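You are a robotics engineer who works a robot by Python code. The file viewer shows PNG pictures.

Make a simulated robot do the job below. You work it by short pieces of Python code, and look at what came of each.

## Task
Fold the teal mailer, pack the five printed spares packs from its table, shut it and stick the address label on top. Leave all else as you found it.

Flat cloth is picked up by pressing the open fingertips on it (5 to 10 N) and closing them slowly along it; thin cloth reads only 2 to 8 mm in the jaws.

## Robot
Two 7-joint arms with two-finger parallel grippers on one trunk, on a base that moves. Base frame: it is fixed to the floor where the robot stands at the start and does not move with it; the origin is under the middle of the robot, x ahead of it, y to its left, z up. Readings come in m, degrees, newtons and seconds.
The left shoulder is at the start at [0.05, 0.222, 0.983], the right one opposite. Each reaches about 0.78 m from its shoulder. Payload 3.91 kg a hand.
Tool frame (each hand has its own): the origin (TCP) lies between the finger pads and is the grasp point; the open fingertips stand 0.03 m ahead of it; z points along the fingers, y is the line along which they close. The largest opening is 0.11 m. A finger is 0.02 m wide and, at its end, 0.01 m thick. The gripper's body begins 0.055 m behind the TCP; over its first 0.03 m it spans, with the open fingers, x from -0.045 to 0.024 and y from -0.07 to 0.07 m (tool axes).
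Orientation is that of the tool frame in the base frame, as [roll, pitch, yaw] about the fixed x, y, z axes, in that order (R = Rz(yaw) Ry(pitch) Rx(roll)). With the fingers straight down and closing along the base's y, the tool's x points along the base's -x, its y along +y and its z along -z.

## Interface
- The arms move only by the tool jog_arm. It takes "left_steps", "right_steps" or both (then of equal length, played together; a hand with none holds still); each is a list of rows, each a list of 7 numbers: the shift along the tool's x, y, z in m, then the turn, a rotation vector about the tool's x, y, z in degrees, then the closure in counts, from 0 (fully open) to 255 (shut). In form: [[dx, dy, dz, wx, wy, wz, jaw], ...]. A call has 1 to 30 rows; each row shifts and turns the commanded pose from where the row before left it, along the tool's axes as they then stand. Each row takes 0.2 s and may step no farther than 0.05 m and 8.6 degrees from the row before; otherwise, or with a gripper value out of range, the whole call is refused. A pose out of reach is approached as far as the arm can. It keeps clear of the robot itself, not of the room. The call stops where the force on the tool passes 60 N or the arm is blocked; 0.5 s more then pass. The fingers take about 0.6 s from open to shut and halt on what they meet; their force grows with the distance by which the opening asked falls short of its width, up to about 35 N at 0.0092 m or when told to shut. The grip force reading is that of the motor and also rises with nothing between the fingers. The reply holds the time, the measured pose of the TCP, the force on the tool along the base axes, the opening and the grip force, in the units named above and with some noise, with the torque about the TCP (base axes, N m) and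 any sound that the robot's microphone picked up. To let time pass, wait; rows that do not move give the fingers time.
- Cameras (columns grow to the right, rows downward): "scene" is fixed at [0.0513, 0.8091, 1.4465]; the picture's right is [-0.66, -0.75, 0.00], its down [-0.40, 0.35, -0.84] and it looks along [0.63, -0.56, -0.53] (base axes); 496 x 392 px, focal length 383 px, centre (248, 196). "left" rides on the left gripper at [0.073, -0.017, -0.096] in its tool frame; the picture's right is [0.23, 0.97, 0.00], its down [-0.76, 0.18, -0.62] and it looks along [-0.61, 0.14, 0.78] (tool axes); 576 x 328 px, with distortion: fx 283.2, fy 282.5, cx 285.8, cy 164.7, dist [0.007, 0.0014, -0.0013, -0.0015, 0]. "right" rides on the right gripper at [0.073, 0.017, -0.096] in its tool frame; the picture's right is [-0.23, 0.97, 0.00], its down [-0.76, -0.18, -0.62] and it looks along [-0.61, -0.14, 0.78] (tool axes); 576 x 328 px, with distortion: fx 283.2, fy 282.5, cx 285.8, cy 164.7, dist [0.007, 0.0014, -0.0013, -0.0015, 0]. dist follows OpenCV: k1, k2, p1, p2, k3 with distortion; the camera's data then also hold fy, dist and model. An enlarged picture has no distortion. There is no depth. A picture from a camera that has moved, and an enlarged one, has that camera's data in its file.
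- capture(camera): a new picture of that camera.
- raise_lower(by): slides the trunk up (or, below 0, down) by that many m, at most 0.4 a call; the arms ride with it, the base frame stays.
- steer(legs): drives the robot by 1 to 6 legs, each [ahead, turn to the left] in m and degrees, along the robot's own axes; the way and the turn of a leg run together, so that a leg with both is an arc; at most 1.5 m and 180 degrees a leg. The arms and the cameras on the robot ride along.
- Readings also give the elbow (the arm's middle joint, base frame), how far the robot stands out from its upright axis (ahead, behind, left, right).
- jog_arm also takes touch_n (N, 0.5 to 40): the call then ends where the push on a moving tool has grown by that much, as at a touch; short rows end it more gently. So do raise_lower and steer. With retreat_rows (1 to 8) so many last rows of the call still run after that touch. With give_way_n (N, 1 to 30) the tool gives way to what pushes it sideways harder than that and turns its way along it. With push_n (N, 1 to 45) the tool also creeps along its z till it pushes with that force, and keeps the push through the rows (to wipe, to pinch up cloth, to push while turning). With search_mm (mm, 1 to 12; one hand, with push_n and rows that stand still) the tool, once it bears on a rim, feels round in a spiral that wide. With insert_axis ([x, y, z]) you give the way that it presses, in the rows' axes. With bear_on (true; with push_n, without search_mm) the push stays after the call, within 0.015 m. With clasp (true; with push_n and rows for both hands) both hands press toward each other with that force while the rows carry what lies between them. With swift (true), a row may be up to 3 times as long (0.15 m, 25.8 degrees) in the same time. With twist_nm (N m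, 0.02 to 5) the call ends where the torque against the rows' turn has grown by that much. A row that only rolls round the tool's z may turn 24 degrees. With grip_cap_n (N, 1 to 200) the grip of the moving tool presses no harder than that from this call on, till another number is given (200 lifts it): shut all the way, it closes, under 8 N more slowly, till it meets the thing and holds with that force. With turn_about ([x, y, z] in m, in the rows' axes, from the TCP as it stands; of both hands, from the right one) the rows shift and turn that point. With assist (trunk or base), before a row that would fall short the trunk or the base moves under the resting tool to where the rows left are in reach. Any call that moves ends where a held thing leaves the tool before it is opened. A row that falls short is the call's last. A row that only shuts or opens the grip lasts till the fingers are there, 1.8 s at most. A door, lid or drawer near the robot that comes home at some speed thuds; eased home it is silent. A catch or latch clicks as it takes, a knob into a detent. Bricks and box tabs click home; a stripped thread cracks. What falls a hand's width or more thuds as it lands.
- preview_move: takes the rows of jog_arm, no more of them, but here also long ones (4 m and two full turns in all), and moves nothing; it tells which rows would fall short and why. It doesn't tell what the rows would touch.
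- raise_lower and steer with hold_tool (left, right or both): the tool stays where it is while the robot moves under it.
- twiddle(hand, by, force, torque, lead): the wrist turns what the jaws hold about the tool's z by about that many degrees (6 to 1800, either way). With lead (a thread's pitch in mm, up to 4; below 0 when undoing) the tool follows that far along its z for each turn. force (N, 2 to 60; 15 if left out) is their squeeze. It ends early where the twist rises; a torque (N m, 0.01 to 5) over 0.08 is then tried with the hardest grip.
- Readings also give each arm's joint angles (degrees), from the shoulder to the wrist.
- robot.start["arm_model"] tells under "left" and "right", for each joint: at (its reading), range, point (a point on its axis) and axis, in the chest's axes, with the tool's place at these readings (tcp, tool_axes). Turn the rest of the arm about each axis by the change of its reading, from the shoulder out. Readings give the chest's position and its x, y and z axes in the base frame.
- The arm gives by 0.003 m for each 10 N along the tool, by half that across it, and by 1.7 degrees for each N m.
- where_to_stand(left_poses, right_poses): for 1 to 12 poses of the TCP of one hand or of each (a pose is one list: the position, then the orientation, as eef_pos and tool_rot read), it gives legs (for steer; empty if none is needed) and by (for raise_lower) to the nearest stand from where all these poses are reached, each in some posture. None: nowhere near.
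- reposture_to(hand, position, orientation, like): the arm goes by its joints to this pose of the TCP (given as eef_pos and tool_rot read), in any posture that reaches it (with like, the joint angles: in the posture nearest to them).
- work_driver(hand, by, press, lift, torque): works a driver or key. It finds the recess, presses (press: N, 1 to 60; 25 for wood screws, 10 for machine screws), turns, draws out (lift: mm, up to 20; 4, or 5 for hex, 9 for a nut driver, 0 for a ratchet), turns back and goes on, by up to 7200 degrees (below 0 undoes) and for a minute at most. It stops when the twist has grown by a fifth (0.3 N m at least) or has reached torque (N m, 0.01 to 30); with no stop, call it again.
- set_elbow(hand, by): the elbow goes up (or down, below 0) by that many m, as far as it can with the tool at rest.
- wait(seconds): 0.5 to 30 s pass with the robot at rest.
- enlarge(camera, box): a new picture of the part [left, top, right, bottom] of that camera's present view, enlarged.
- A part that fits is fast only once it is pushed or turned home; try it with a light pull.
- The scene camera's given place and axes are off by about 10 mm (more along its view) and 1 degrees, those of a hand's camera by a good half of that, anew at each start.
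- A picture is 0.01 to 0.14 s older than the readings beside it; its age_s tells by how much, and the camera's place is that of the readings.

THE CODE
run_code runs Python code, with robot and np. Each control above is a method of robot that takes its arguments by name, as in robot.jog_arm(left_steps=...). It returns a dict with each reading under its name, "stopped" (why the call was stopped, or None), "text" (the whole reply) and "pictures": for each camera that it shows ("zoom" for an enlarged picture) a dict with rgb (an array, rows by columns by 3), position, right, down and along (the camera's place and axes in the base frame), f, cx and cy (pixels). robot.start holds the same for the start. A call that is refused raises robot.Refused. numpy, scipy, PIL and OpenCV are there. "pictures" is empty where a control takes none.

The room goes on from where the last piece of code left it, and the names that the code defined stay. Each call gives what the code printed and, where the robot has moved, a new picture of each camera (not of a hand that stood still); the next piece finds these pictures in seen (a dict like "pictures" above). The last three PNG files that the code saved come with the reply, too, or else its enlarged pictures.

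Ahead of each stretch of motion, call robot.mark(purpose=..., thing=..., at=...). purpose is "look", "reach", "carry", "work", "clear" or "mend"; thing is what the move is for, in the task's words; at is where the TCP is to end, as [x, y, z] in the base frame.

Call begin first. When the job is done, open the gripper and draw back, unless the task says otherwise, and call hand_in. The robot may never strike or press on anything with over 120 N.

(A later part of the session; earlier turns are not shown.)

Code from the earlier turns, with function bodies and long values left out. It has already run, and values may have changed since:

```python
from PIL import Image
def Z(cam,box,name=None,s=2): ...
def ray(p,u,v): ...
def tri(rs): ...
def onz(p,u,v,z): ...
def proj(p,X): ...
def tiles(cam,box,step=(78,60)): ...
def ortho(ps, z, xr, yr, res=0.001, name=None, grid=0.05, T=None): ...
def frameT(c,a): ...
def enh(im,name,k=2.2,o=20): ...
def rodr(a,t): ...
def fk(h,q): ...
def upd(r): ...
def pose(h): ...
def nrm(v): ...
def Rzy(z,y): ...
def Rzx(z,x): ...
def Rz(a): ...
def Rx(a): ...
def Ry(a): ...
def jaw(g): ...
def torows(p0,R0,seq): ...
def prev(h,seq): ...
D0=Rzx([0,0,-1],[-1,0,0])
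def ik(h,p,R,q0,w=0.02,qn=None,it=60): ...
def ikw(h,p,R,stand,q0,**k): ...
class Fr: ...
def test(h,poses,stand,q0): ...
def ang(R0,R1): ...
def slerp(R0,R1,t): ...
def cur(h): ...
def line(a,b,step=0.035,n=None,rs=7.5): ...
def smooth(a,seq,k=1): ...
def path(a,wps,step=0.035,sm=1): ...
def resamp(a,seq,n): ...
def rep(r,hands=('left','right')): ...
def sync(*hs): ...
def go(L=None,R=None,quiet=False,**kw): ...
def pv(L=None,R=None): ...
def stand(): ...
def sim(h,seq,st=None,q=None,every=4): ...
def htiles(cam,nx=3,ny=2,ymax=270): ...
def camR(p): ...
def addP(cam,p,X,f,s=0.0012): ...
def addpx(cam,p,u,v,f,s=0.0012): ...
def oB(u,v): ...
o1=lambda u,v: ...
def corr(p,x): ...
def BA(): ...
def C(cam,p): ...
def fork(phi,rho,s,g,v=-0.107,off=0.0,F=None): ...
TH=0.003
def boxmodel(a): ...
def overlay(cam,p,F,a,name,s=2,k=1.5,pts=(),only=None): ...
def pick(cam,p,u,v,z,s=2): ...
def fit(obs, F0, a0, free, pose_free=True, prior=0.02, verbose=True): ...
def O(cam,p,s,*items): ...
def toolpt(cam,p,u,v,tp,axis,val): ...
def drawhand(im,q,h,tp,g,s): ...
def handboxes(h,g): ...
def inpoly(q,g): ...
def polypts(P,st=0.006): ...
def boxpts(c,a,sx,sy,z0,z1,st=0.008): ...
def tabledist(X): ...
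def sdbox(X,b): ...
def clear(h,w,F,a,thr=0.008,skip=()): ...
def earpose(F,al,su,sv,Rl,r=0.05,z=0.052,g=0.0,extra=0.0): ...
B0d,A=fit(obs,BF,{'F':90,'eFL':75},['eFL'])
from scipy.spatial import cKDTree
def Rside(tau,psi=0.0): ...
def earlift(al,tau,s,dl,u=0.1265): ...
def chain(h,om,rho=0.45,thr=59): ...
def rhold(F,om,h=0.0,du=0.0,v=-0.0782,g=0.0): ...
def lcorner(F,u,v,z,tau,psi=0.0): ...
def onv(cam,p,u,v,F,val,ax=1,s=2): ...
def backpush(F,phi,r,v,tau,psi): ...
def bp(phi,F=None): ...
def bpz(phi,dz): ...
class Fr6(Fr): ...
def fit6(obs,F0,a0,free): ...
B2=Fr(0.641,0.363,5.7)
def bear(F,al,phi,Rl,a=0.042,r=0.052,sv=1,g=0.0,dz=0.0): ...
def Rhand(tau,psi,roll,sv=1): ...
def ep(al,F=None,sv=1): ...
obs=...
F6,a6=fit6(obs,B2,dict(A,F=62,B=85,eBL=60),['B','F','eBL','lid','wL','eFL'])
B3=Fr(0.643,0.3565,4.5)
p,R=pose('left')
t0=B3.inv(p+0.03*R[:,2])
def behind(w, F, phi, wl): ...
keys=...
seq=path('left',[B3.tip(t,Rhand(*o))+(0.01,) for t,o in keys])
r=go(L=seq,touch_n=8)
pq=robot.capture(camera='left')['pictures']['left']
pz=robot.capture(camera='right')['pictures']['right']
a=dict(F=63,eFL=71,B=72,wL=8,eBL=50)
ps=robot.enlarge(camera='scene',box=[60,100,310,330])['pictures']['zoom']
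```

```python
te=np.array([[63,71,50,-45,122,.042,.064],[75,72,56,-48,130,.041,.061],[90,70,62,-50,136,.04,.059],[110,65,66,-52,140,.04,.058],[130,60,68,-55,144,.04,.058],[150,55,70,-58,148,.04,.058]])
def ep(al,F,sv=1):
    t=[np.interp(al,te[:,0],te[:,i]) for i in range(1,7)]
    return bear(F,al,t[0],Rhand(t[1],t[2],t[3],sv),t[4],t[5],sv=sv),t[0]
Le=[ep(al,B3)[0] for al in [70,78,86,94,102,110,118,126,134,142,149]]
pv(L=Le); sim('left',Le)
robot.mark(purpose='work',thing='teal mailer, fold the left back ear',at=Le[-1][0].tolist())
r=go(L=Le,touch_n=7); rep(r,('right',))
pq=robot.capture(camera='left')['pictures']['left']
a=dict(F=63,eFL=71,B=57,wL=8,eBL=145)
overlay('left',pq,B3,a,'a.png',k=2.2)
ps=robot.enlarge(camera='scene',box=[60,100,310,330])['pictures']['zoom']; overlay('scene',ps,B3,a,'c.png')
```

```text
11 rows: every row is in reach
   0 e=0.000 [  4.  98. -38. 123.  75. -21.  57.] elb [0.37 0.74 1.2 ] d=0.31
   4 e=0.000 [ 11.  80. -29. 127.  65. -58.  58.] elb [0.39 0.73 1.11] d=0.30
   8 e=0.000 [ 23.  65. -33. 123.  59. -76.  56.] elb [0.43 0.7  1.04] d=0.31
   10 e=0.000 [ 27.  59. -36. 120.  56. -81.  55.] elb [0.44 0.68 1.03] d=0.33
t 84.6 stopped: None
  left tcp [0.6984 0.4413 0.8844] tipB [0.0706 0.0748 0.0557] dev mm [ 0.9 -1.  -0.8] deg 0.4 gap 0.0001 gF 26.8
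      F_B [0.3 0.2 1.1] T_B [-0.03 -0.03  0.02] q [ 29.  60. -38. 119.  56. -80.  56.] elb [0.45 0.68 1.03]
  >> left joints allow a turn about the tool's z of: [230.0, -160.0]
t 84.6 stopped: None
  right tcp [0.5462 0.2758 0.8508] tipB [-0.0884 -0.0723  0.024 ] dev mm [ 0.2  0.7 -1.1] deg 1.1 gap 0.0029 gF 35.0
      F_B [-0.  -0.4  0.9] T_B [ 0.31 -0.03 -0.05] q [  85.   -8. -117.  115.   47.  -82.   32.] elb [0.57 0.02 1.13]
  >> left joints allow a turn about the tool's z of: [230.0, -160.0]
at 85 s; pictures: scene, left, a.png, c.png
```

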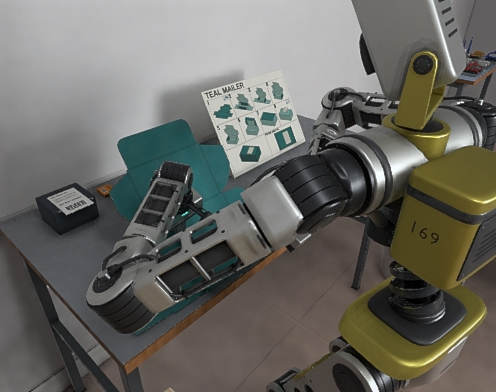

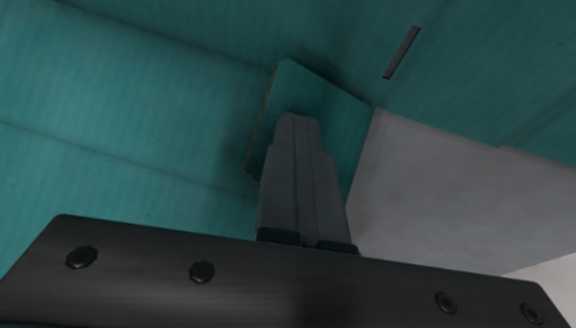

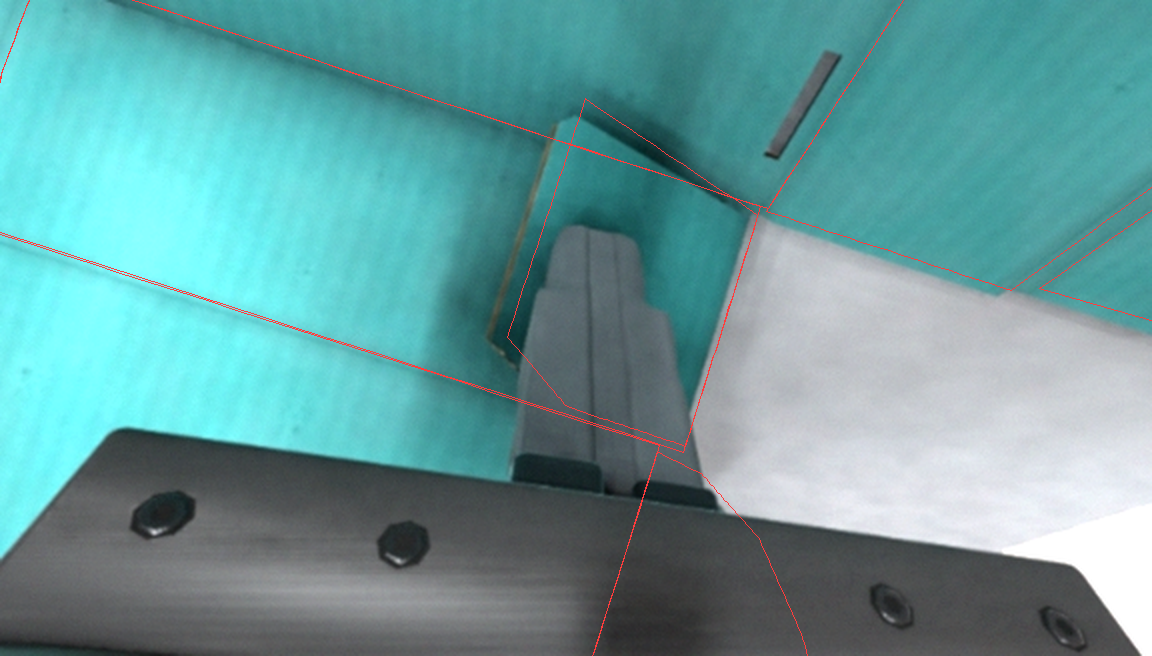

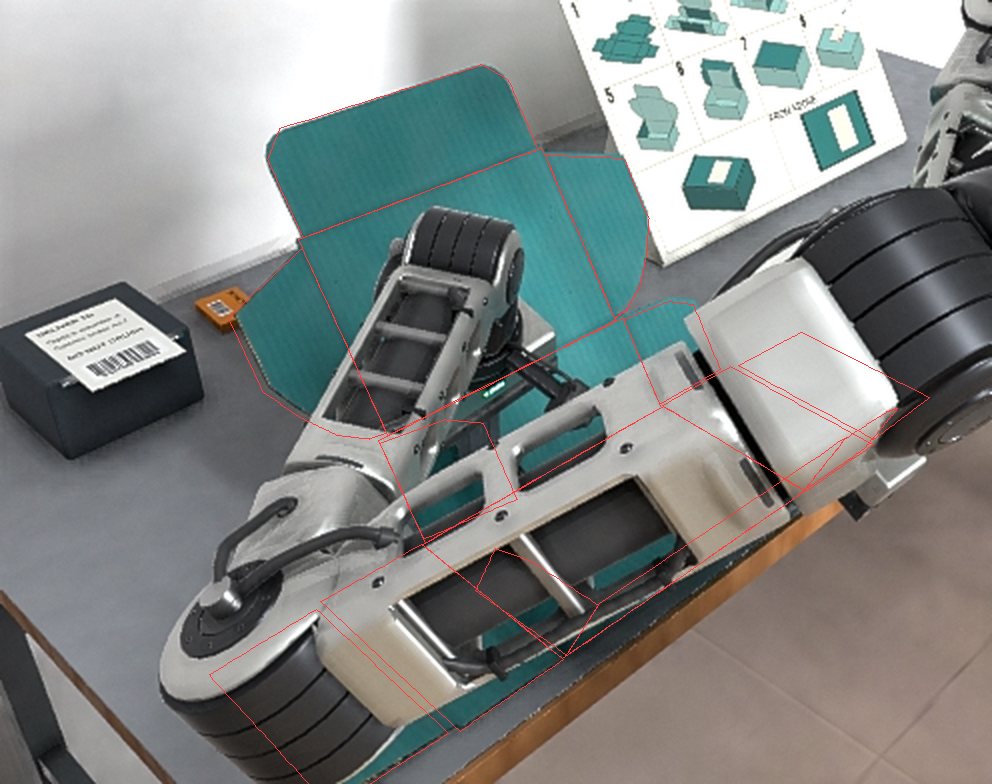

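```python
def boxmove(w,F,roll=0,pv_=-0.293,dz=0.0,du=0.0,dv=0.0):
    Rr=F.R@Rx(roll)@F.R.T; c=F.p(0,pv_,0)
    return (c+Rr@(w[0]-c)+F.R@np.array([du,dv,dz]),Rr@w[1],w[2])
R_flat=cur('right')
Lb=[ep(al,B3)[0] for al in [132,112,92,72]]
Lb+=path(Lb[-1],[B3.tip((0.02,0.24,0.075),Rx(-35)@Ry(-8)@D0),B3.tip((0.0,0.325,0.055),Rx(-45)@D0)+(0.03,),B3.tip((0.0,0.318,0.018),Rx(-45)@D0)+(0.015,)])
Rs=[R_flat]*(len(Lb)-6)+[boxmove(R_flat,B3,6*s) for s in (0.08,0.28,0.52,0.76,0.93,1.0)]
for w in Lb: print(B3.inv(w[0]+.03*w[1][:,2]),clear('left',w,B3,dict(F=63,eFL=71,B=63,wL=10,eBL=75),0.012,skip=('eBL',)))
pv(Lb,Rs); sim('left',Lb,every=2)
```

```text
[0.0552 0.0901 0.0619] []
[0.0436 0.1094 0.0627] []
[0.0375 0.1298 0.0597] []
[0.0405 0.1532 0.0576] []
[0.0338 0.1819 0.0631] []
[0.0269 0.2109 0.0689] []
[0.0205 0.238  0.0722] []
[0.015  0.2612 0.0699] []
[0.01   0.2824 0.0649] []
[0.005  0.3037 0.0599] []
[0.0013 0.3191 0.0531] []
[0.     0.3227 0.0427] []
[-0.      0.3203  0.0303] []
[0.    0.318 0.018] ['tip+/table 10.9']
14 rows: every row is in reach
   0 e=0.000 [ 23.  66. -34. 124.  59. -74.  57.] elb [0.42 0.7  1.05] d=0.31
   2 e=0.000 [  7.  86. -28. 127.  66. -48.  58.] elb [0.38 0.74 1.13] d=0.30
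   4 e=0.000 [  4. 103. -39. 117. 115. -23.  18.] elb [0.37 0.73 1.22] d=0.34
   6 e=0.000 [ 17. 102. -50. 101. 141. -46. -12.] elb [0.36 0.74 1.21] d=0.40
   8 e=0.000 [ 18.  98. -53.  87. 148. -61. -24.] elb [0.37 0.74 1.19] d=0.45
   10 e=0.000 [ 18.  92. -53.  72. 149. -75. -31.] elb [0.37 0.74 1.16] d=0.50
   12 e=0.000 [ 18.  88. -53.  68. 148. -76. -33.] elb [0.38 0.74 1.14] d=0.51
   13 e=0.000 [ 17.  86. -53.  67. 147. -75. -34.] elb [0.38 0.73 1.13] d=0.51
at 85 s; pictures: scene
```

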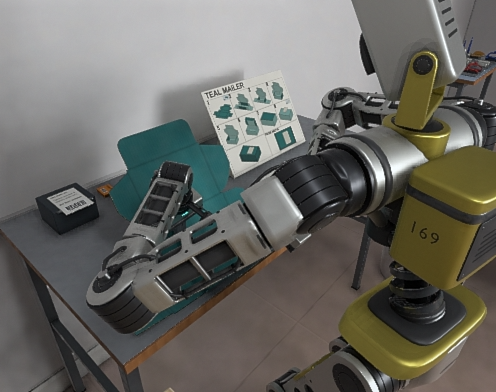

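```python
robot.mark(purpose='reach',thing='teal mailer, left side wall',at=Lb[-1][0].tolist())
r=go(Lb,Rs)
pq=robot.capture(camera='left')['pictures']['left']
a=dict(F=63,eFL=71,B=63,wL=10,eBL=75)
overlay('left',pq,B3,a,'a.png',k=2.2)
ps=robot.enlarge(camera='scene',box=[60,100,330,360])['pictures']['zoom']; overlay('scene',ps,B3,a,'c.png')
```

```text
Traceback (most recent call last):
  File "code70", line 2, in <module>
    r=go(Lb,Rs)
  File "code14", line 47, in go
    r=upd(robot.jog_arm(**args,**kw))
          ~~~~~~~~~~~~~^^^^^^^^^^^^^
Refused: row 4 steps farther than a row can; nothing moved
at 85 s; pictures: scene
```

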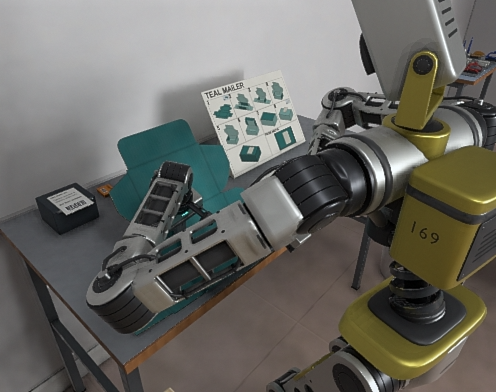

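```python
_go=go
def go(L=None,R=None,**kw):
    seqs={h:list(s) for h,s in(('left',L),('right',R)) if s is not None}
    n=max(len(s) for s in seqs.values())
    for h,s in seqs.items(): s+=[s[-1]]*(n-len(s))
    out={h:[] for h in seqs}; c={h:cur(h) for h in seqs}
    for i in range(n):
        m=max(max(1,int(np.ceil(max(np.linalg.norm(s[i][0]-c[h][0])/0.049,ang(c[h][1],s[i][1])/8.5)))) for h,s in seqs.items())
        for h,s in seqs.items(): out[h]+=line(c[h],s[i],n=m); c[h]=s[i]
    return _go(out.get('left'),out.get('right'),**kw)
r=go(Lb,Rs)
pq=robot.capture(camera='left')['pictures']['left']
a=dict(F=63,eFL=71,B=63,wL=10,eBL=75)
overlay('left',pq,B3,a,'a.png',k=2.2)
ps=robot.enlarge(camera='scene',box=[60,100,330,360])['pictures']['zoom']; overlay('scene',ps,B3,a,'c.png')
```

```text
t 88.1 stopped: None
  left tcp [0.6172 0.6923 0.8395] tipB [0.0006 0.3157 0.0177] dev mm [ 0.8 -2.4 -0.2] deg 0.3 gap 0.0001 gF 27.1
      F_B [ 0.1 -0.2 -0.6] T_B [-0.02  0.03  0.01] q [ 17.  86. -52.  67. 147. -75. -33.] elb [0.38 0.73 1.13]
  right tcp [0.5462 0.2677 0.8727] tipB [-0.0891 -0.0781  0.046 ] dev mm [-0.3 -0.8 -1.9] deg 0.8 gap 0.0029 gF 35.3
      F_B [-0.3  0.7  0.2] T_B [-0.24 -0.04  0.  ] q [  87.   -2. -114.  120.   46.  -80.   33.] elb [ 0.58 -0.    1.14]
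  >> left joints allow a turn about the tool's z of: [140.0, -200.0] | right joints allow a turn about the tool's z of: [200.0, -120.0]
at 88 s; pictures: scene, right, left, a.png, c.png
```

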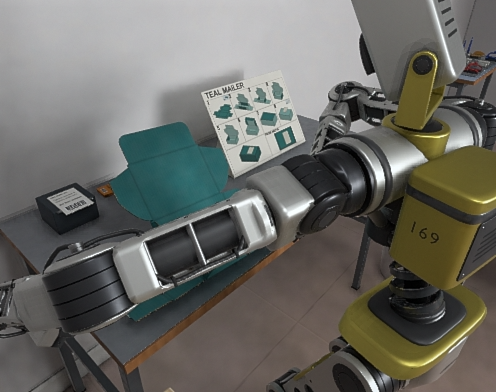

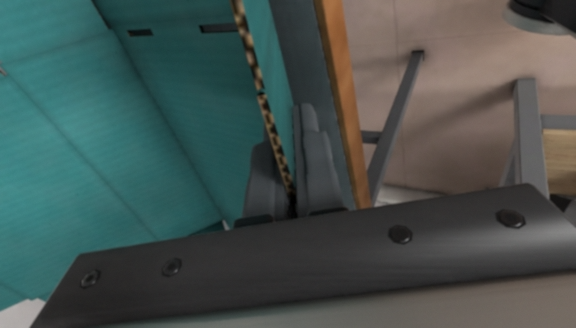

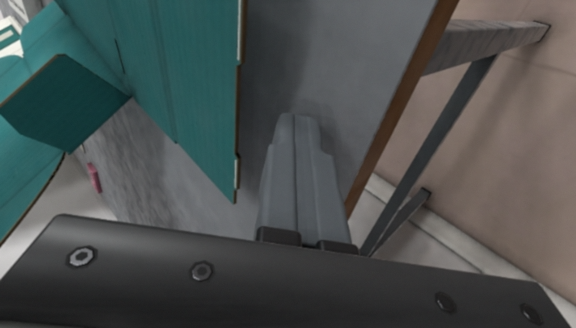

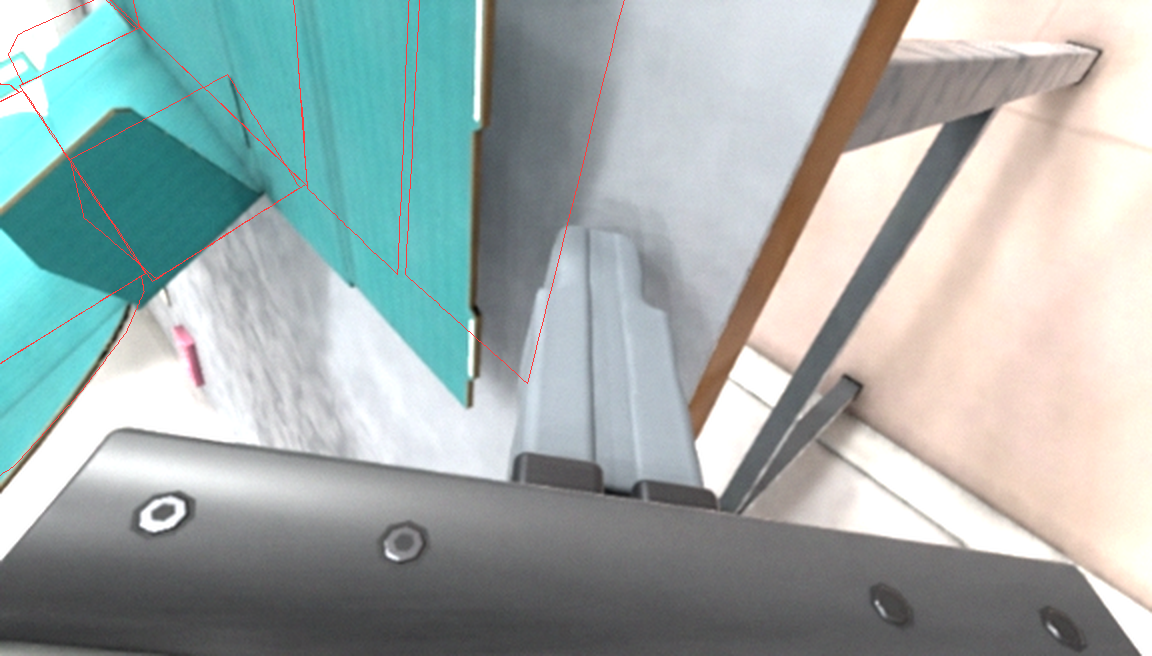

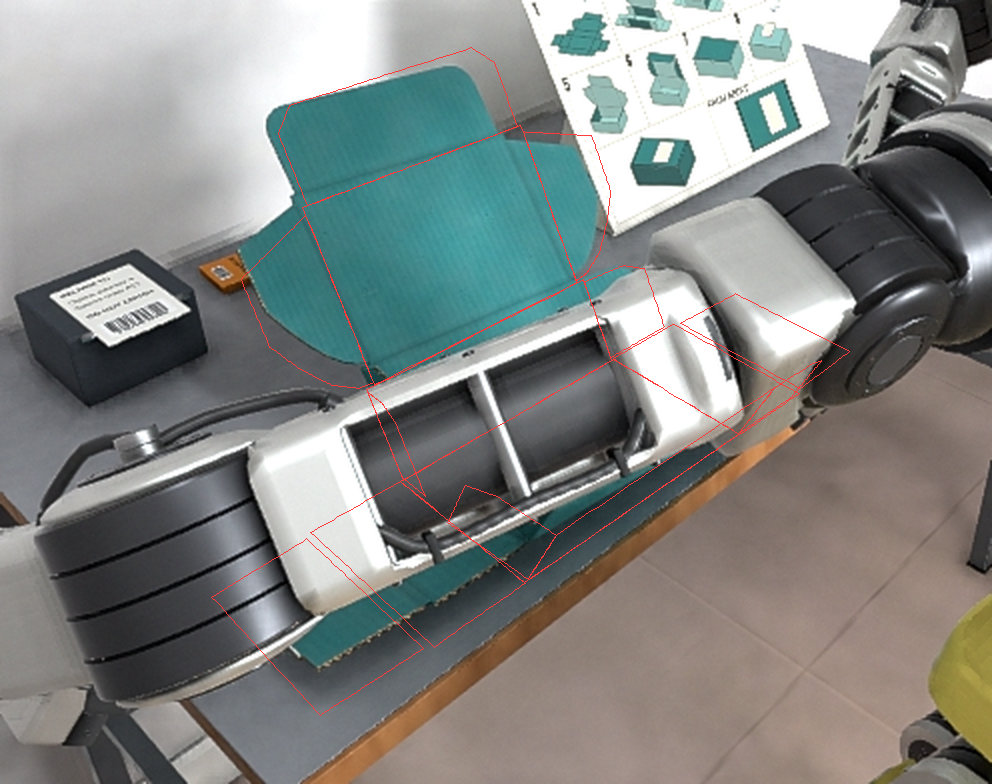

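```python
pz=robot.capture(camera='right')['pictures']['right']
obs=O('left',pq,2,(468,404,(0.073,0.2932,TH)),(352,286,(0.08,0.2065,TH)),(262,194,(0.08,0.1215,.0015)),(0,215,('eBL',2)),(40,268,('eBL',3)),(140,306,('eBL',4)),(473,130,(-0.0255,0.2932,TH)))+\
    O('right',pz,1,(140,33,(0.0418,-0.1164,TH)),(200,29,(-0.0255,-0.1164,TH)),(264,95,('F',1)),(291,190,('F',1,2)))+\
    O('scene',ps,2,(294,196,('lid',2)),(510,140,('lid',1)),(318,666,(-0.073,0.2932,TH)))
F6,a6=fit6(obs,B3,a,['B','F','eBL','lid'])
print([B3.inv(F6.p(u,0.2932,0.0)) for u in(-0.07,0,0.07)])
overlay('left',pq,F6,a6,'a.png',k=2.2)
```

```text
pose [0.6419 0.3552 4.9401 0.0171 6.0447 3.7431] {'F': 56.8, 'eFL': 71, 'B': 55.2, 'wL': 10, 'eBL': 73.6, 'lid': 3.8} res mm [ 0.6 -3.9  1.7 -1.6 -0.2  5.2 -0.8  0.2  0.7  2.1  0.5  3.4  1.3 -1.9 -0.5  1.3 -1.   1.6  0.4 -0.2 -0.4 -0.5  0.8 -0.8 -7.3 -2.2 -0.3]
[array([-0.071 ,  0.2908,  0.0435]), array([-0.0014,  0.2913,  0.0361]), array([0.0682, 0.2919, 0.0287])]
at 88 s; pictures: a.png
```

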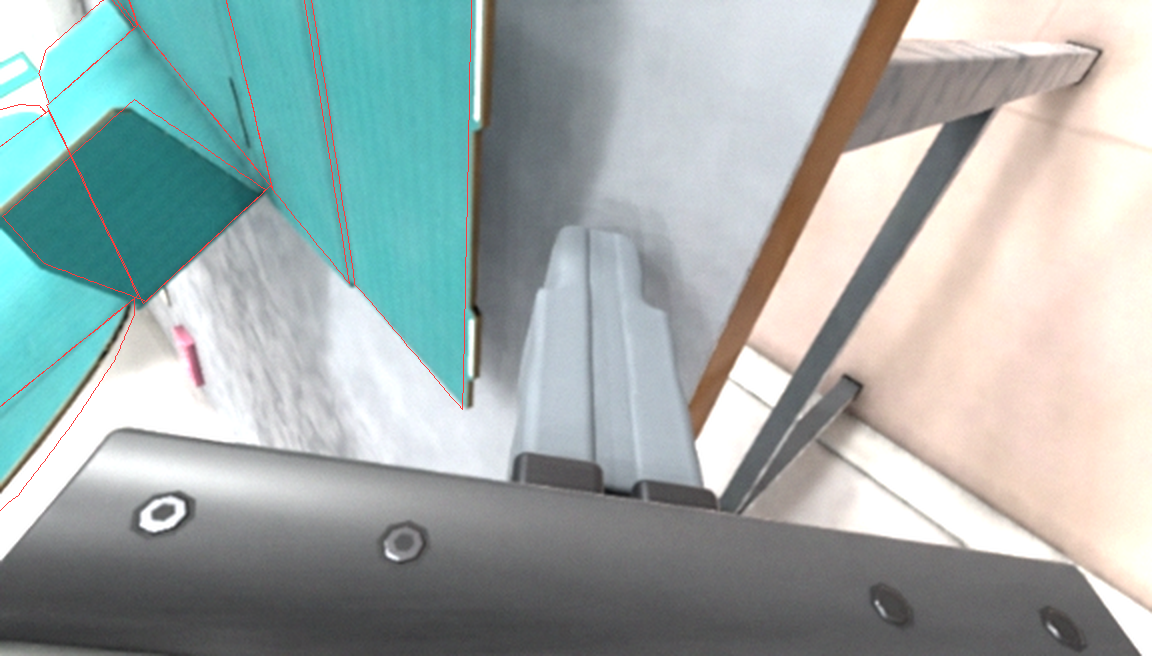

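```python
def capture_sim(lam0,mu,alpha_rest=74,kw=0.19,ke=0.058,verbose=True):
    pts=np.array([(0.081,0.0),(0.0795,0.025),(0.078,0.05),(0.0715,0.062),(0.065,0.074)])
    a,b=pts.T; y0=0.003
    def P(l,g): return np.stack([-a*np.sin(l)+b*np.cos(g)*np.cos(l),y0+b*np.sin(g),a*np.cos(l)+b*np.cos(g)*np.sin(l)],1)
    l=np.radians(lam0); g=0.0; l0=l; g0=np.radians(alpha_rest-90); anchors=None; out=[]; kc=4000.
    Ft=np.zeros((len(a),2)); prev=None
    for be in np.radians(np.arange(0,176,0.25)):
        o=np.array([0,0.006*np.sin(be/2),0.084+0.006*np.cos(be/2)]); t=np.array([0,np.sin(be),np.cos(be)]); n=np.array([0,np.cos(be),-np.sin(be)]); ex=np.array([1.,0,0])
        for it in range(60):
            X=P(l,g); s=(X-o)@t; loc=np.stack([X[:,0],s],1)
            pen=np.where((s>-0.002)&(s<0.081)&(X[:,0]>0.003),np.clip(0.002-(X-o)@n,0,None),0); pen[pen>0.008]=0; N=kc*pen
            if prev is None: prev=loc.copy()
            Ft=Ft-kc*(loc-prev); prev=loc.copy(); m=np.linalg.norm(Ft,axis=1)+1e-12; Ft*=np.minimum(1,mu*N/m)[:,None]
            F=N[:,None]*n+Ft[:,:1]*ex+Ft[:,1:]*t
            Ql=(F*(P(l+1e-6,g)-X)).sum()/1e-6-kw*(l-l0); Qg=(F*(P(l,g+1e-6)-X)).sum()/1e-6-ke*(g-g0)
            l=max(0,l+Ql/(kc*0.02)); g=max(0,g+Qg/(kc*0.012))
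        if abs(np.degrees(be)%15)<1e-6 or abs(np.degrees(be)%15-15)<1e-6: out.append('%d:(%.0f,%.0f,%.0fN)'%(round(np.degrees(be)),np.degrees(l),np.degrees(g),N.sum()))
    print(lam0,mu,' '.join(out[3:]))
for lam0 in (31,21,12):
    for mu in (0.2,0.35,0.6): capture_sim(lam0,mu)
```

```text
31 0.2 45:(31,6,1N) 60:(30,10,1N) 75:(29,17,3N) 90:(24,33,10N) 105:(1,35,2N) 120:(12,0,2N) 135:(12,0,2N) 150:(31,0,0N) 165:(31,0,0N)
31 0.35 45:(31,5,1N) 60:(30,10,2N) 75:(29,16,7N) 90:(28,19,52N) 105:(26,9,92N) 120:(20,0,2N) 135:(20,0,1N) 150:(31,0,0N) 165:(31,0,0N)
31 0.6 45:(31,5,1N) 60:(30,9,6N) 75:(30,10,35N) 90:(29,11,72N) 105:(30,9,32N) 120:(31,0,0N) 135:(31,0,0N) 150:(31,0,0N) 165:(31,0,0N)
21 0.2 45:(20,3,1N) 60:(19,6,1N) 75:(17,9,2N) 90:(12,1,1N) 105:(12,0,1N) 120:(11,0,1N) 135:(11,0,1N) 150:(21,0,0N) 165:(21,0,0N)
21 0.35 45:(20,3,1N) 60:(20,6,1N) 75:(19,8,5N) 90:(18,9,17N) 105:(12,0,2N) 120:(12,0,2N) 135:(12,0,1N) 150:(21,0,0N) 165:(21,0,0N)
21 0.6 45:(21,3,1N) 60:(20,5,4N) 75:(20,5,11N) 90:(20,6,23N) 105:(19,6,40N) 120:(17,0,2N) 135:(17,0,1N) 150:(21,0,0N) 165:(21,0,0N)
12 0.2 45:(12,0,0N) 60:(12,0,0N) 75:(12,0,0N) 90:(11,0,0N) 105:(11,0,0N) 120:(11,0,0N) 135:(11,0,0N) 150:(12,0,0N) 165:(12,0,0N)
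12 0.35 45:(12,0,0N) 60:(12,0,0N) 75:(12,0,0N) 90:(11,0,1N) 105:(11,0,1N) 120:(11,0,1N) 135:(11,0,0N) 150:(12,0,0N) 165:(12,0,0N)
12 0.6 45:(12,0,0N) 60:(12,0,0N) 75:(12,0,1N) 90:(12,0,2N) 105:(12,0,2N) 120:(12,0,2N) 135:(12,0,1N) 150:(12,0,0N) 165:(12,0,0N)
at 88 s; pictures: none, as the robot has not moved
```

```python
def sidepose(F,th,tilt,s,u=0.0,sv=1,g=0.0,off=0.0):
    Rl=Rx(-sv*tilt)@D0; z=Rl[:,2]; ein=-sv*Rl[:,1]; t=np.radians(th)
    w=np.array([0,sv*np.cos(t),np.sin(t)]); n=np.array([0,sv*np.sin(t),-np.cos(t)]); H=np.array([u,sv*0.1225,0.0015])
    if th<=90-tilt: c=H+0.171*w+0.0015*n+s*z
    else: c=H+(0.171-s)*w+0.0015*n
    return F.tip(c-(0.01+g/2+off)*ein,Rl,g)
Lin=path('left',[B3.tip((0,0.303,0.0125),Rx(-45)@D0)+(0.012,),sidepose(B3,12,45,0.022)+(0.012,)])
Lup=[sidepose(B3,th,np.interp(th,[12,92],[45,32]),0.022) for th in [12.5,13.5,16,20,26,33,41,49,57,65,73,80,86,91]]
Rs=[cur('right')]*len(Lin)+[boxmove(R_flat,B3,6*s) for s in (0.85,0.55,0.28,0.1,0.08)]
for th,w in zip([12.5,13.5,16,20,26,33,41,49,57,65,73,80,86,91],Lup): print(th,B3.inv(w[0]+.03*w[1][:,2]),clear('left',w,B3,dict(F=62,eFL=71,B=60,wL=10,eBL=75,oL=th),0.005))
pv(Lin+Lup,Rs); sim('left',Lin+Lup,every=3)
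M=boxmodel(dict(B=60,wL=10,oL=91)); print(cKDTree(polypts(M['wL'])).query(polypts(M['iL']))[0].min())
```

```text
12.5 [0.     0.2813 0.0144] ['tip-/iL -0.2', 'fin-/iL 3.7']
13.5 [-0.      0.2807  0.0173] ['tip-/iL -0.2', 'fin-/iL 3.7']
16 [-0.      0.2791  0.0245] ['tip-/iL -0.2', 'fin-/iL 3.8']
20 [0.     0.2757 0.0358] ['tip-/iL -0.2', 'fin-/iL 3.8']
26 [-0.      0.2693  0.0522] ['tip-/iL -0.1', 'fin-/iL 4.0']
33 [0.     0.2596 0.0703] ['tip-/iL -0.1', 'fin-/iL 4.1']
41 [0.     0.2459 0.0893] ['tip-/iL -0.0', 'fin-/iL 4.3']
49 [-0.      0.2297  0.1062] ['tip-/iL -0.0', 'fin-/iL 4.4']
57 [0.     0.2128 0.1195] ['tip-/iL 0.1', 'fin-/iL 4.7']
65 [-0.      0.1949  0.13  ] ['tip-/iL 0.2']
73 [0.     0.1757 0.1378] ['tip-/iL 0.2']
80 [0.     0.1581 0.1424] ['tip-/iL 0.3']
86 [-0.      0.1428  0.1446] ['tip-/iL 0.3']
91 [-0.      0.1299  0.1452] ['tip-/iL 0.3']
18 rows: every row is in reach
   0 e=0.000 [ 17.  86. -53.  68. 147. -73. -33.] elb [0.38 0.74 1.13] d=0.51
   3 e=0.000 [ 16.  87. -53.  75. 147. -68. -30.] elb [0.38 0.74 1.14] d=0.49
   6 e=0.000 [ 16.  89. -53.  78. 147. -67. -28.] elb [0.38 0.74 1.15] d=0.48
   9 e=0.000 [ 18.  97. -51.  90. 146. -64. -20.] elb [0.37 0.74 1.19] d=0.44
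   12 e=0.000 [ 19. 103. -44. 104. 140. -60.  -5.] elb [0.36 0.74 1.22] d=0.39
   15 e=0.000 [ 17. 101. -32. 114. 128. -59.  15.] elb [0.36 0.74 1.21] d=0.35
   17 e=0.000 [ 14.  95. -24. 118. 119. -62.  27.] elb [0.37 0.74 1.19] d=0.34
0.04669539128296578
at 88 s; pictures: scene
```

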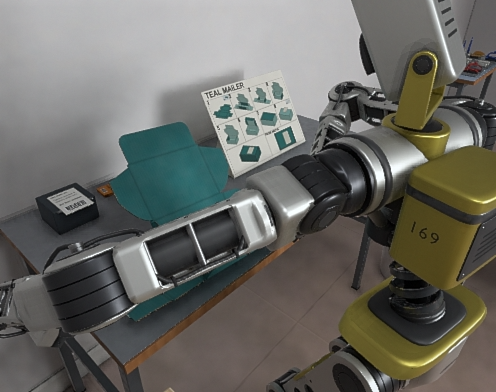

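```python
for c_ in ['scene','left','right']:
    r=robot.capture(camera=c_)
    p=r['pictures'][c_]
    Image.fromarray(p['rgb']).resize((p['rgb'].shape[1]*2,p['rgb'].shape[0]*2),Image.LANCZOS).save(f'/tmp/now_{c_}.png')
print(r['text'][:1500])
print(te)
```

```text
taken
[[ 63.     71.     50.    -45.    122.      0.042   0.064]
 [ 75.     72.     56.    -48.    130.      0.041   0.061]
 [ 90.     70.     62.    -50.    136.      0.04    0.059]
 [110.     65.     66.    -52.    140.      0.04    0.058]
 [130.     60.     68.    -55.    144.      0.04    0.058]
 [150.     55.     70.    -58.    148.      0.04    0.058]]
at 88 s; pictures: now_scene.png, now_left.png, now_right.png
```

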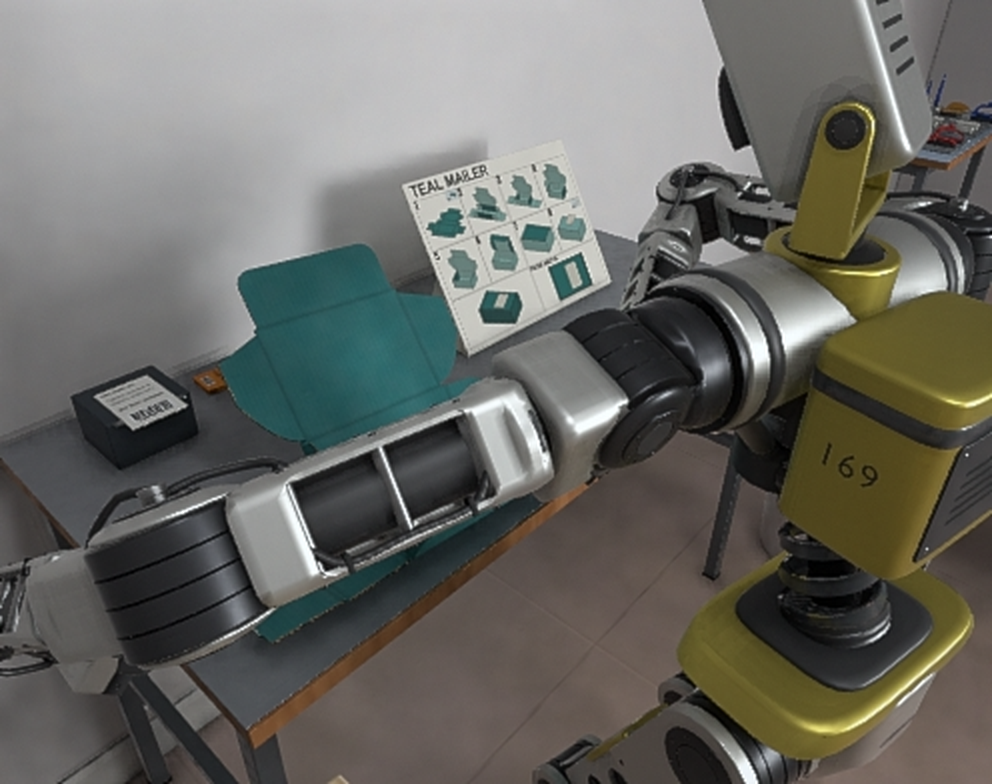

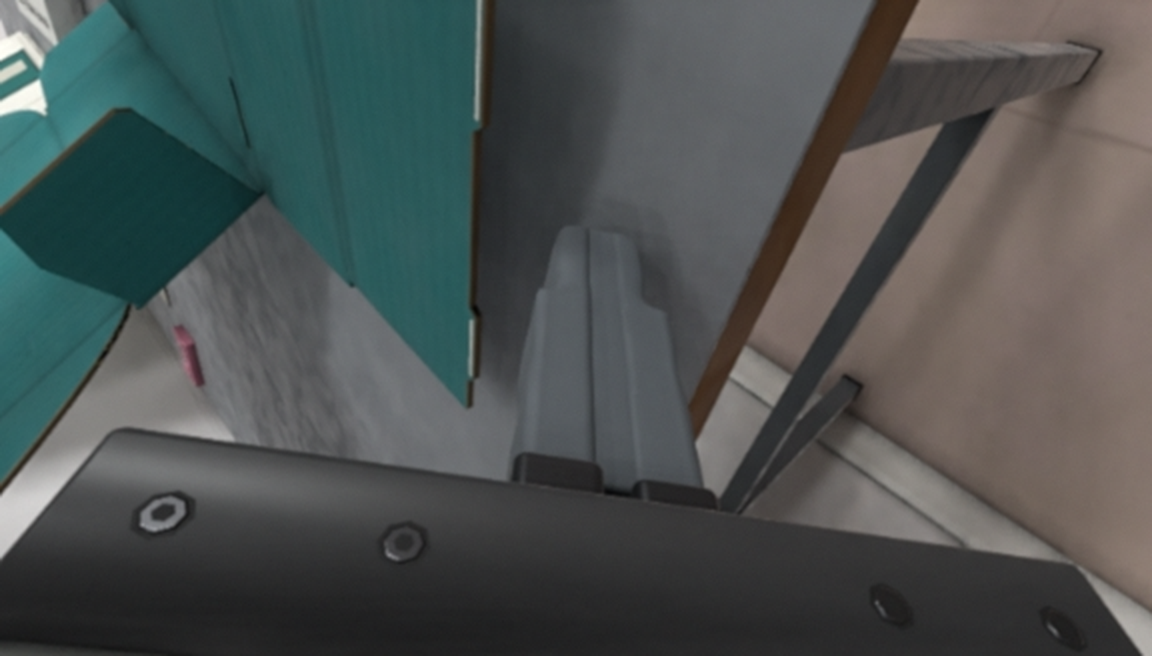

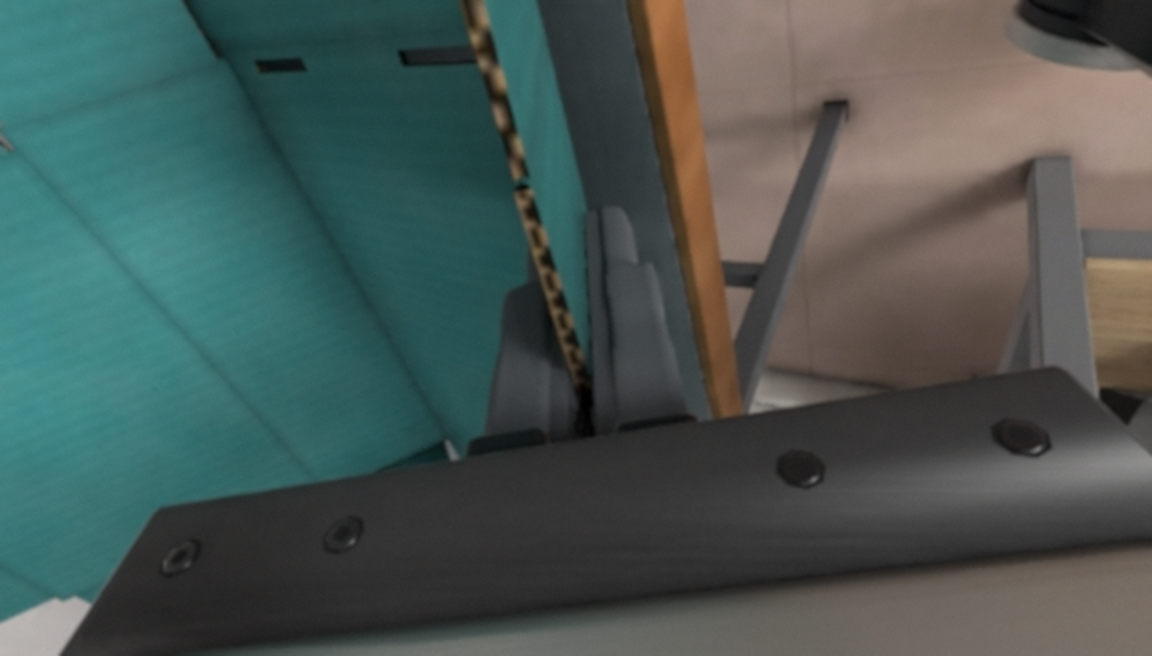

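```python
for w in Lin+Lup: print(np.round(B3.inv(w[0]+0.03*w[1][:,2]),4), np.round(B3.R.T@w[1][:,2],2), w[2])
for w in Rs: print(np.round(B3.inv(w[0]+0.03*w[1][:,2]),4), np.round(B3.R.T@w[1][:,2],2), w[2])
```

```text
[-0.      0.3105  0.0152] [ 0.   -0.71 -0.71] 0.0
[-0.      0.3022  0.0132] [ 0.   -0.71 -0.71] 0.0
[-0.      0.2923  0.0127] [ 0.   -0.71 -0.71] 0.0
[-0.      0.2816  0.013 ] [ 0.   -0.71 -0.71] 0.0
[0.     0.2813 0.0144] [ 0.   -0.71 -0.71] 0.0
[-0.      0.2807  0.0173] [-0.   -0.7  -0.71] 0.0
[-0.      0.2791  0.0245] [-0.   -0.7  -0.72] 0.0
[0.     0.2757 0.0358] [ 0.   -0.69 -0.72] 0.0
[-0.      0.2693  0.0522] [ 0.   -0.68 -0.73] 0.0
[0.     0.2596 0.0703] [ 0.   -0.66 -0.75] 0.0
[0.     0.2459 0.0893] [-0.   -0.65 -0.76] 0.0
[-0.      0.2297  0.1062] [ 0.   -0.63 -0.78] 0.0
[0.     0.2128 0.1195] [-0.   -0.61 -0.79] 0.0
[-0.      0.1949  0.13  ] [ 0.   -0.59 -0.81] 0.0
[0.     0.1757 0.1378] [-0.   -0.57 -0.82] 0.0
[0.     0.1581 0.1424] [ 0.   -0.56 -0.83] 0.0
[-0.      0.1428  0.1446] [-0.   -0.54 -0.84] 0.0
[-0.      0.1299  0.1452] [-0.   -0.53 -0.85] 0.0
[-0.089  -0.0771  0.0478] [ 0.47  0.1  -0.88] 0.0
[-0.089  -0.0771  0.0478] [ 0.47  0.1  -0.88] 0.0
[-0.089  -0.0771  0.0478] [ 0.47  0.1  -0.88] 0.0
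[-0.089  -0.0771  0.0478] [ 0.47  0.1  -0.88] 0.0
[-0.089  -0.0764  0.0444] [ 0.47  0.09 -0.88] 0.0
[-0.089  -0.0751  0.0376] [ 0.47  0.06 -0.88] 0.0
[-0.089  -0.0741  0.0314] [ 0.47  0.03 -0.88] 0.0
[-0.089  -0.0736  0.0273] [ 0.47  0.02 -0.88] 0.0
[-0.089  -0.0735  0.0268] [ 0.47  0.02 -0.88] 0.0
at 88 s; pictures: none, as the robot has not moved
```

```python
robot.mark(purpose='work',thing='teal mailer, left side wall',at=[float(x) for x in Lup[-1][0]])
r=go(Lin+Lup[:6],Rs)
```

```text
t 90.6 stopped: None
  left tcp [0.6225 0.6333 0.8934] tipB [0.0012 0.2578 0.0703] dev mm [ 1.4 -1.9  0.2] deg 0.5 gap 0.0001 gF 27.0
      F_B [-0.1 -0.4 -0.5] T_B [-0.01 -0.02  0.04] q [ 18.  97. -50.  90. 145. -64. -19.] elb [0.37 0.74 1.19]
  right tcp [0.5466 0.2749 0.8533] tipB [-0.0882 -0.0731  0.0264] dev mm [ 0.6  0.2 -0.5] deg 0.9 gap 0.0029 gF 34.7
      F_B [-0.3 -0.3  0.5] T_B [ 0.34 -0.01 -0.01] q [  85.   -7. -116.  115.   47.  -82.   32.] elb [0.57 0.02 1.13]
  >> left joints allow a turn about the tool's z of: [150.0, -200.0] | right joints allow a turn about the tool's z of: [200.0, -220.0]
at 91 s; pictures: scene, right, left
```

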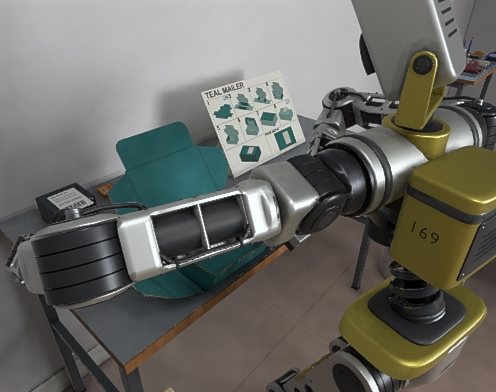

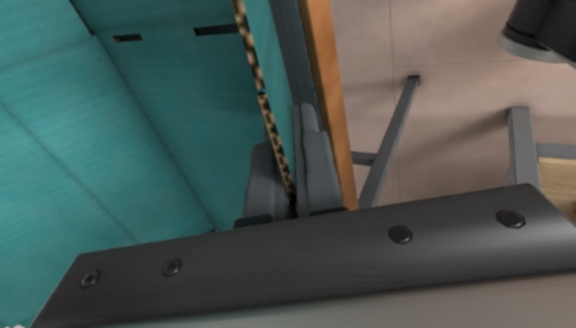

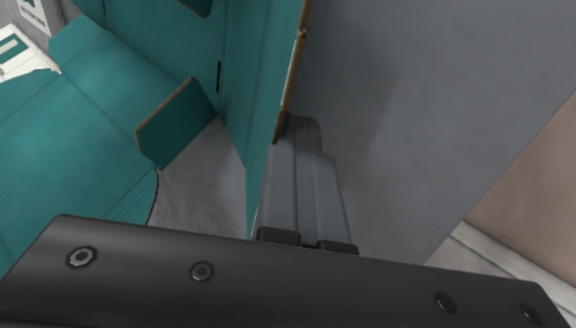

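```python
a=dict(F=62,B=60,eFL=71,eBL=74,oL=30,wL=10)
overlay('left',seen['left'],B3,a,'/tmp/a.png'); overlay('right',seen['right'],B3,a,'/tmp/b.png'); overlay('scene',seen['scene'],B3,a,'/tmp/c.png')
```

```text
at 91 s; pictures: a.png, b.png, c.png
```

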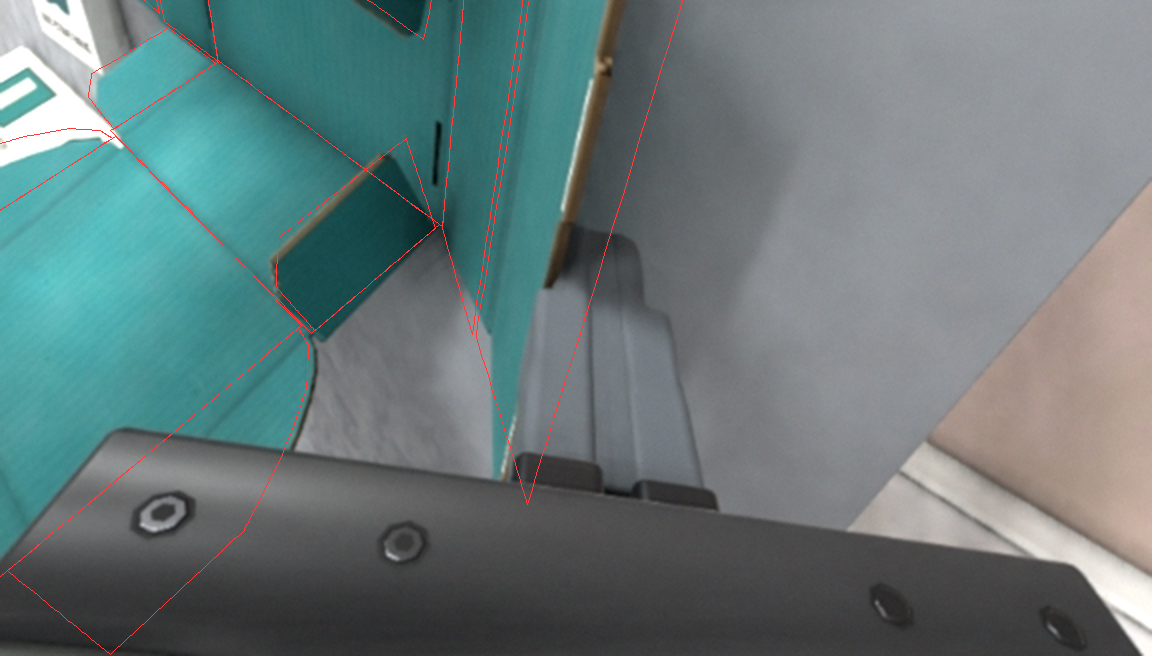

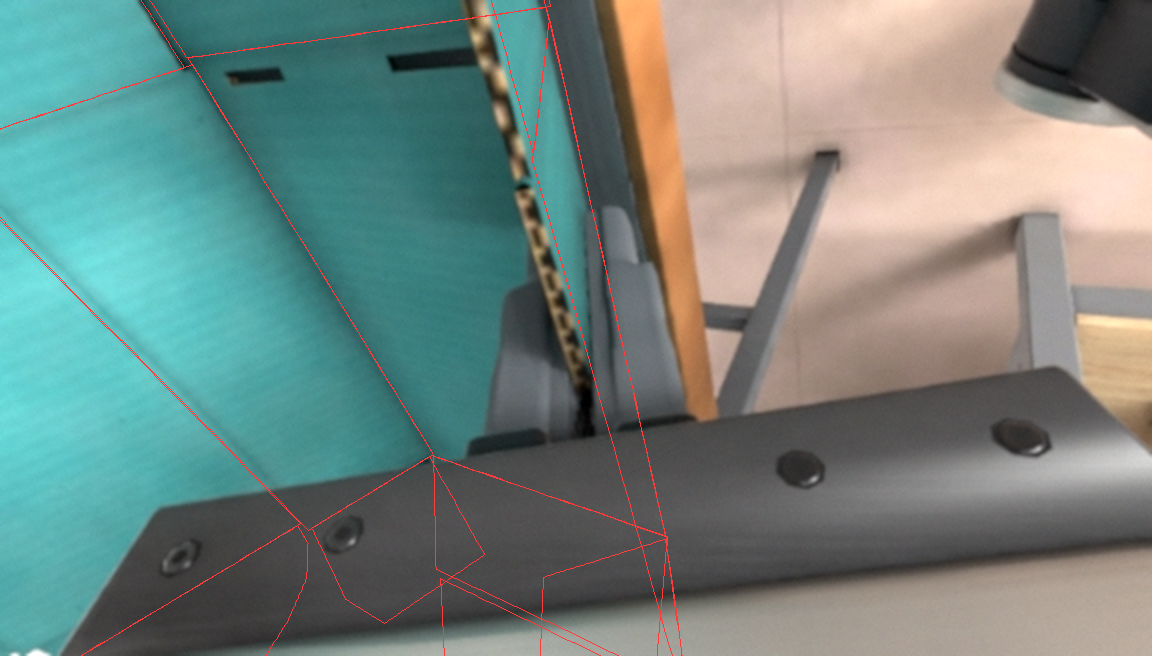

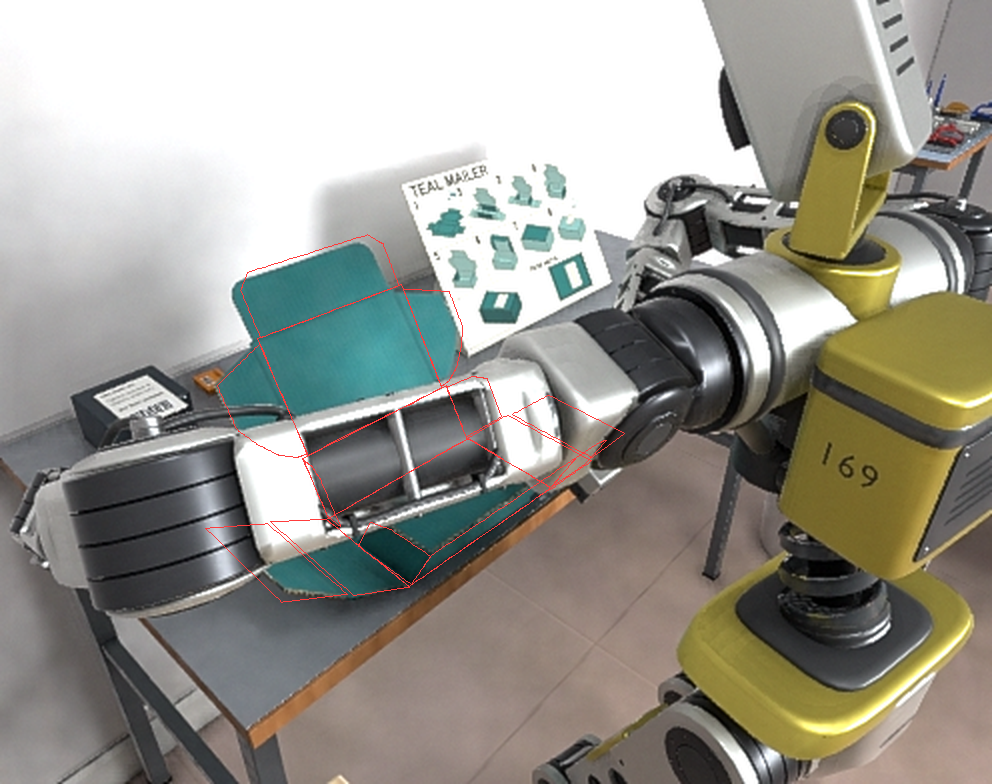

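```python
pl=seen['left']
obs=O('left',pl,2,(490,333,('oL',2)),(500,478,('iL',2)),(560,262,('iL',2,3)),(610,30,('iL',2,3)),(442,227,('base',2)),(466,280,('oL',1,2)),(216,62,('base',1)))
F_,a_=fit(obs,B3,dict(a,iL=15),['oL','iL'],pose_free=False)
overlay('left',pl,B3,a_,'/tmp/a.png')
p=Z('left',[200,0,400,260],'/tmp/b.png')
print(np.round(B3.inv(C('left',pl)['position']),3))
```

```text
pose [0.643  0.3565 4.5001] {'F': 62, 'B': 60, 'eFL': 71, 'eBL': 74, 'oL': 23.7, 'wL': 10, 'iL': 19.0} res mm [-1.   1.2 -3.7 -5.7 -0.5  0.8 -0.2  0.2 -0.7  0.7  1.8]
[-0.075  0.323  0.176]
at 91 s; pictures: a.png, b.png
```

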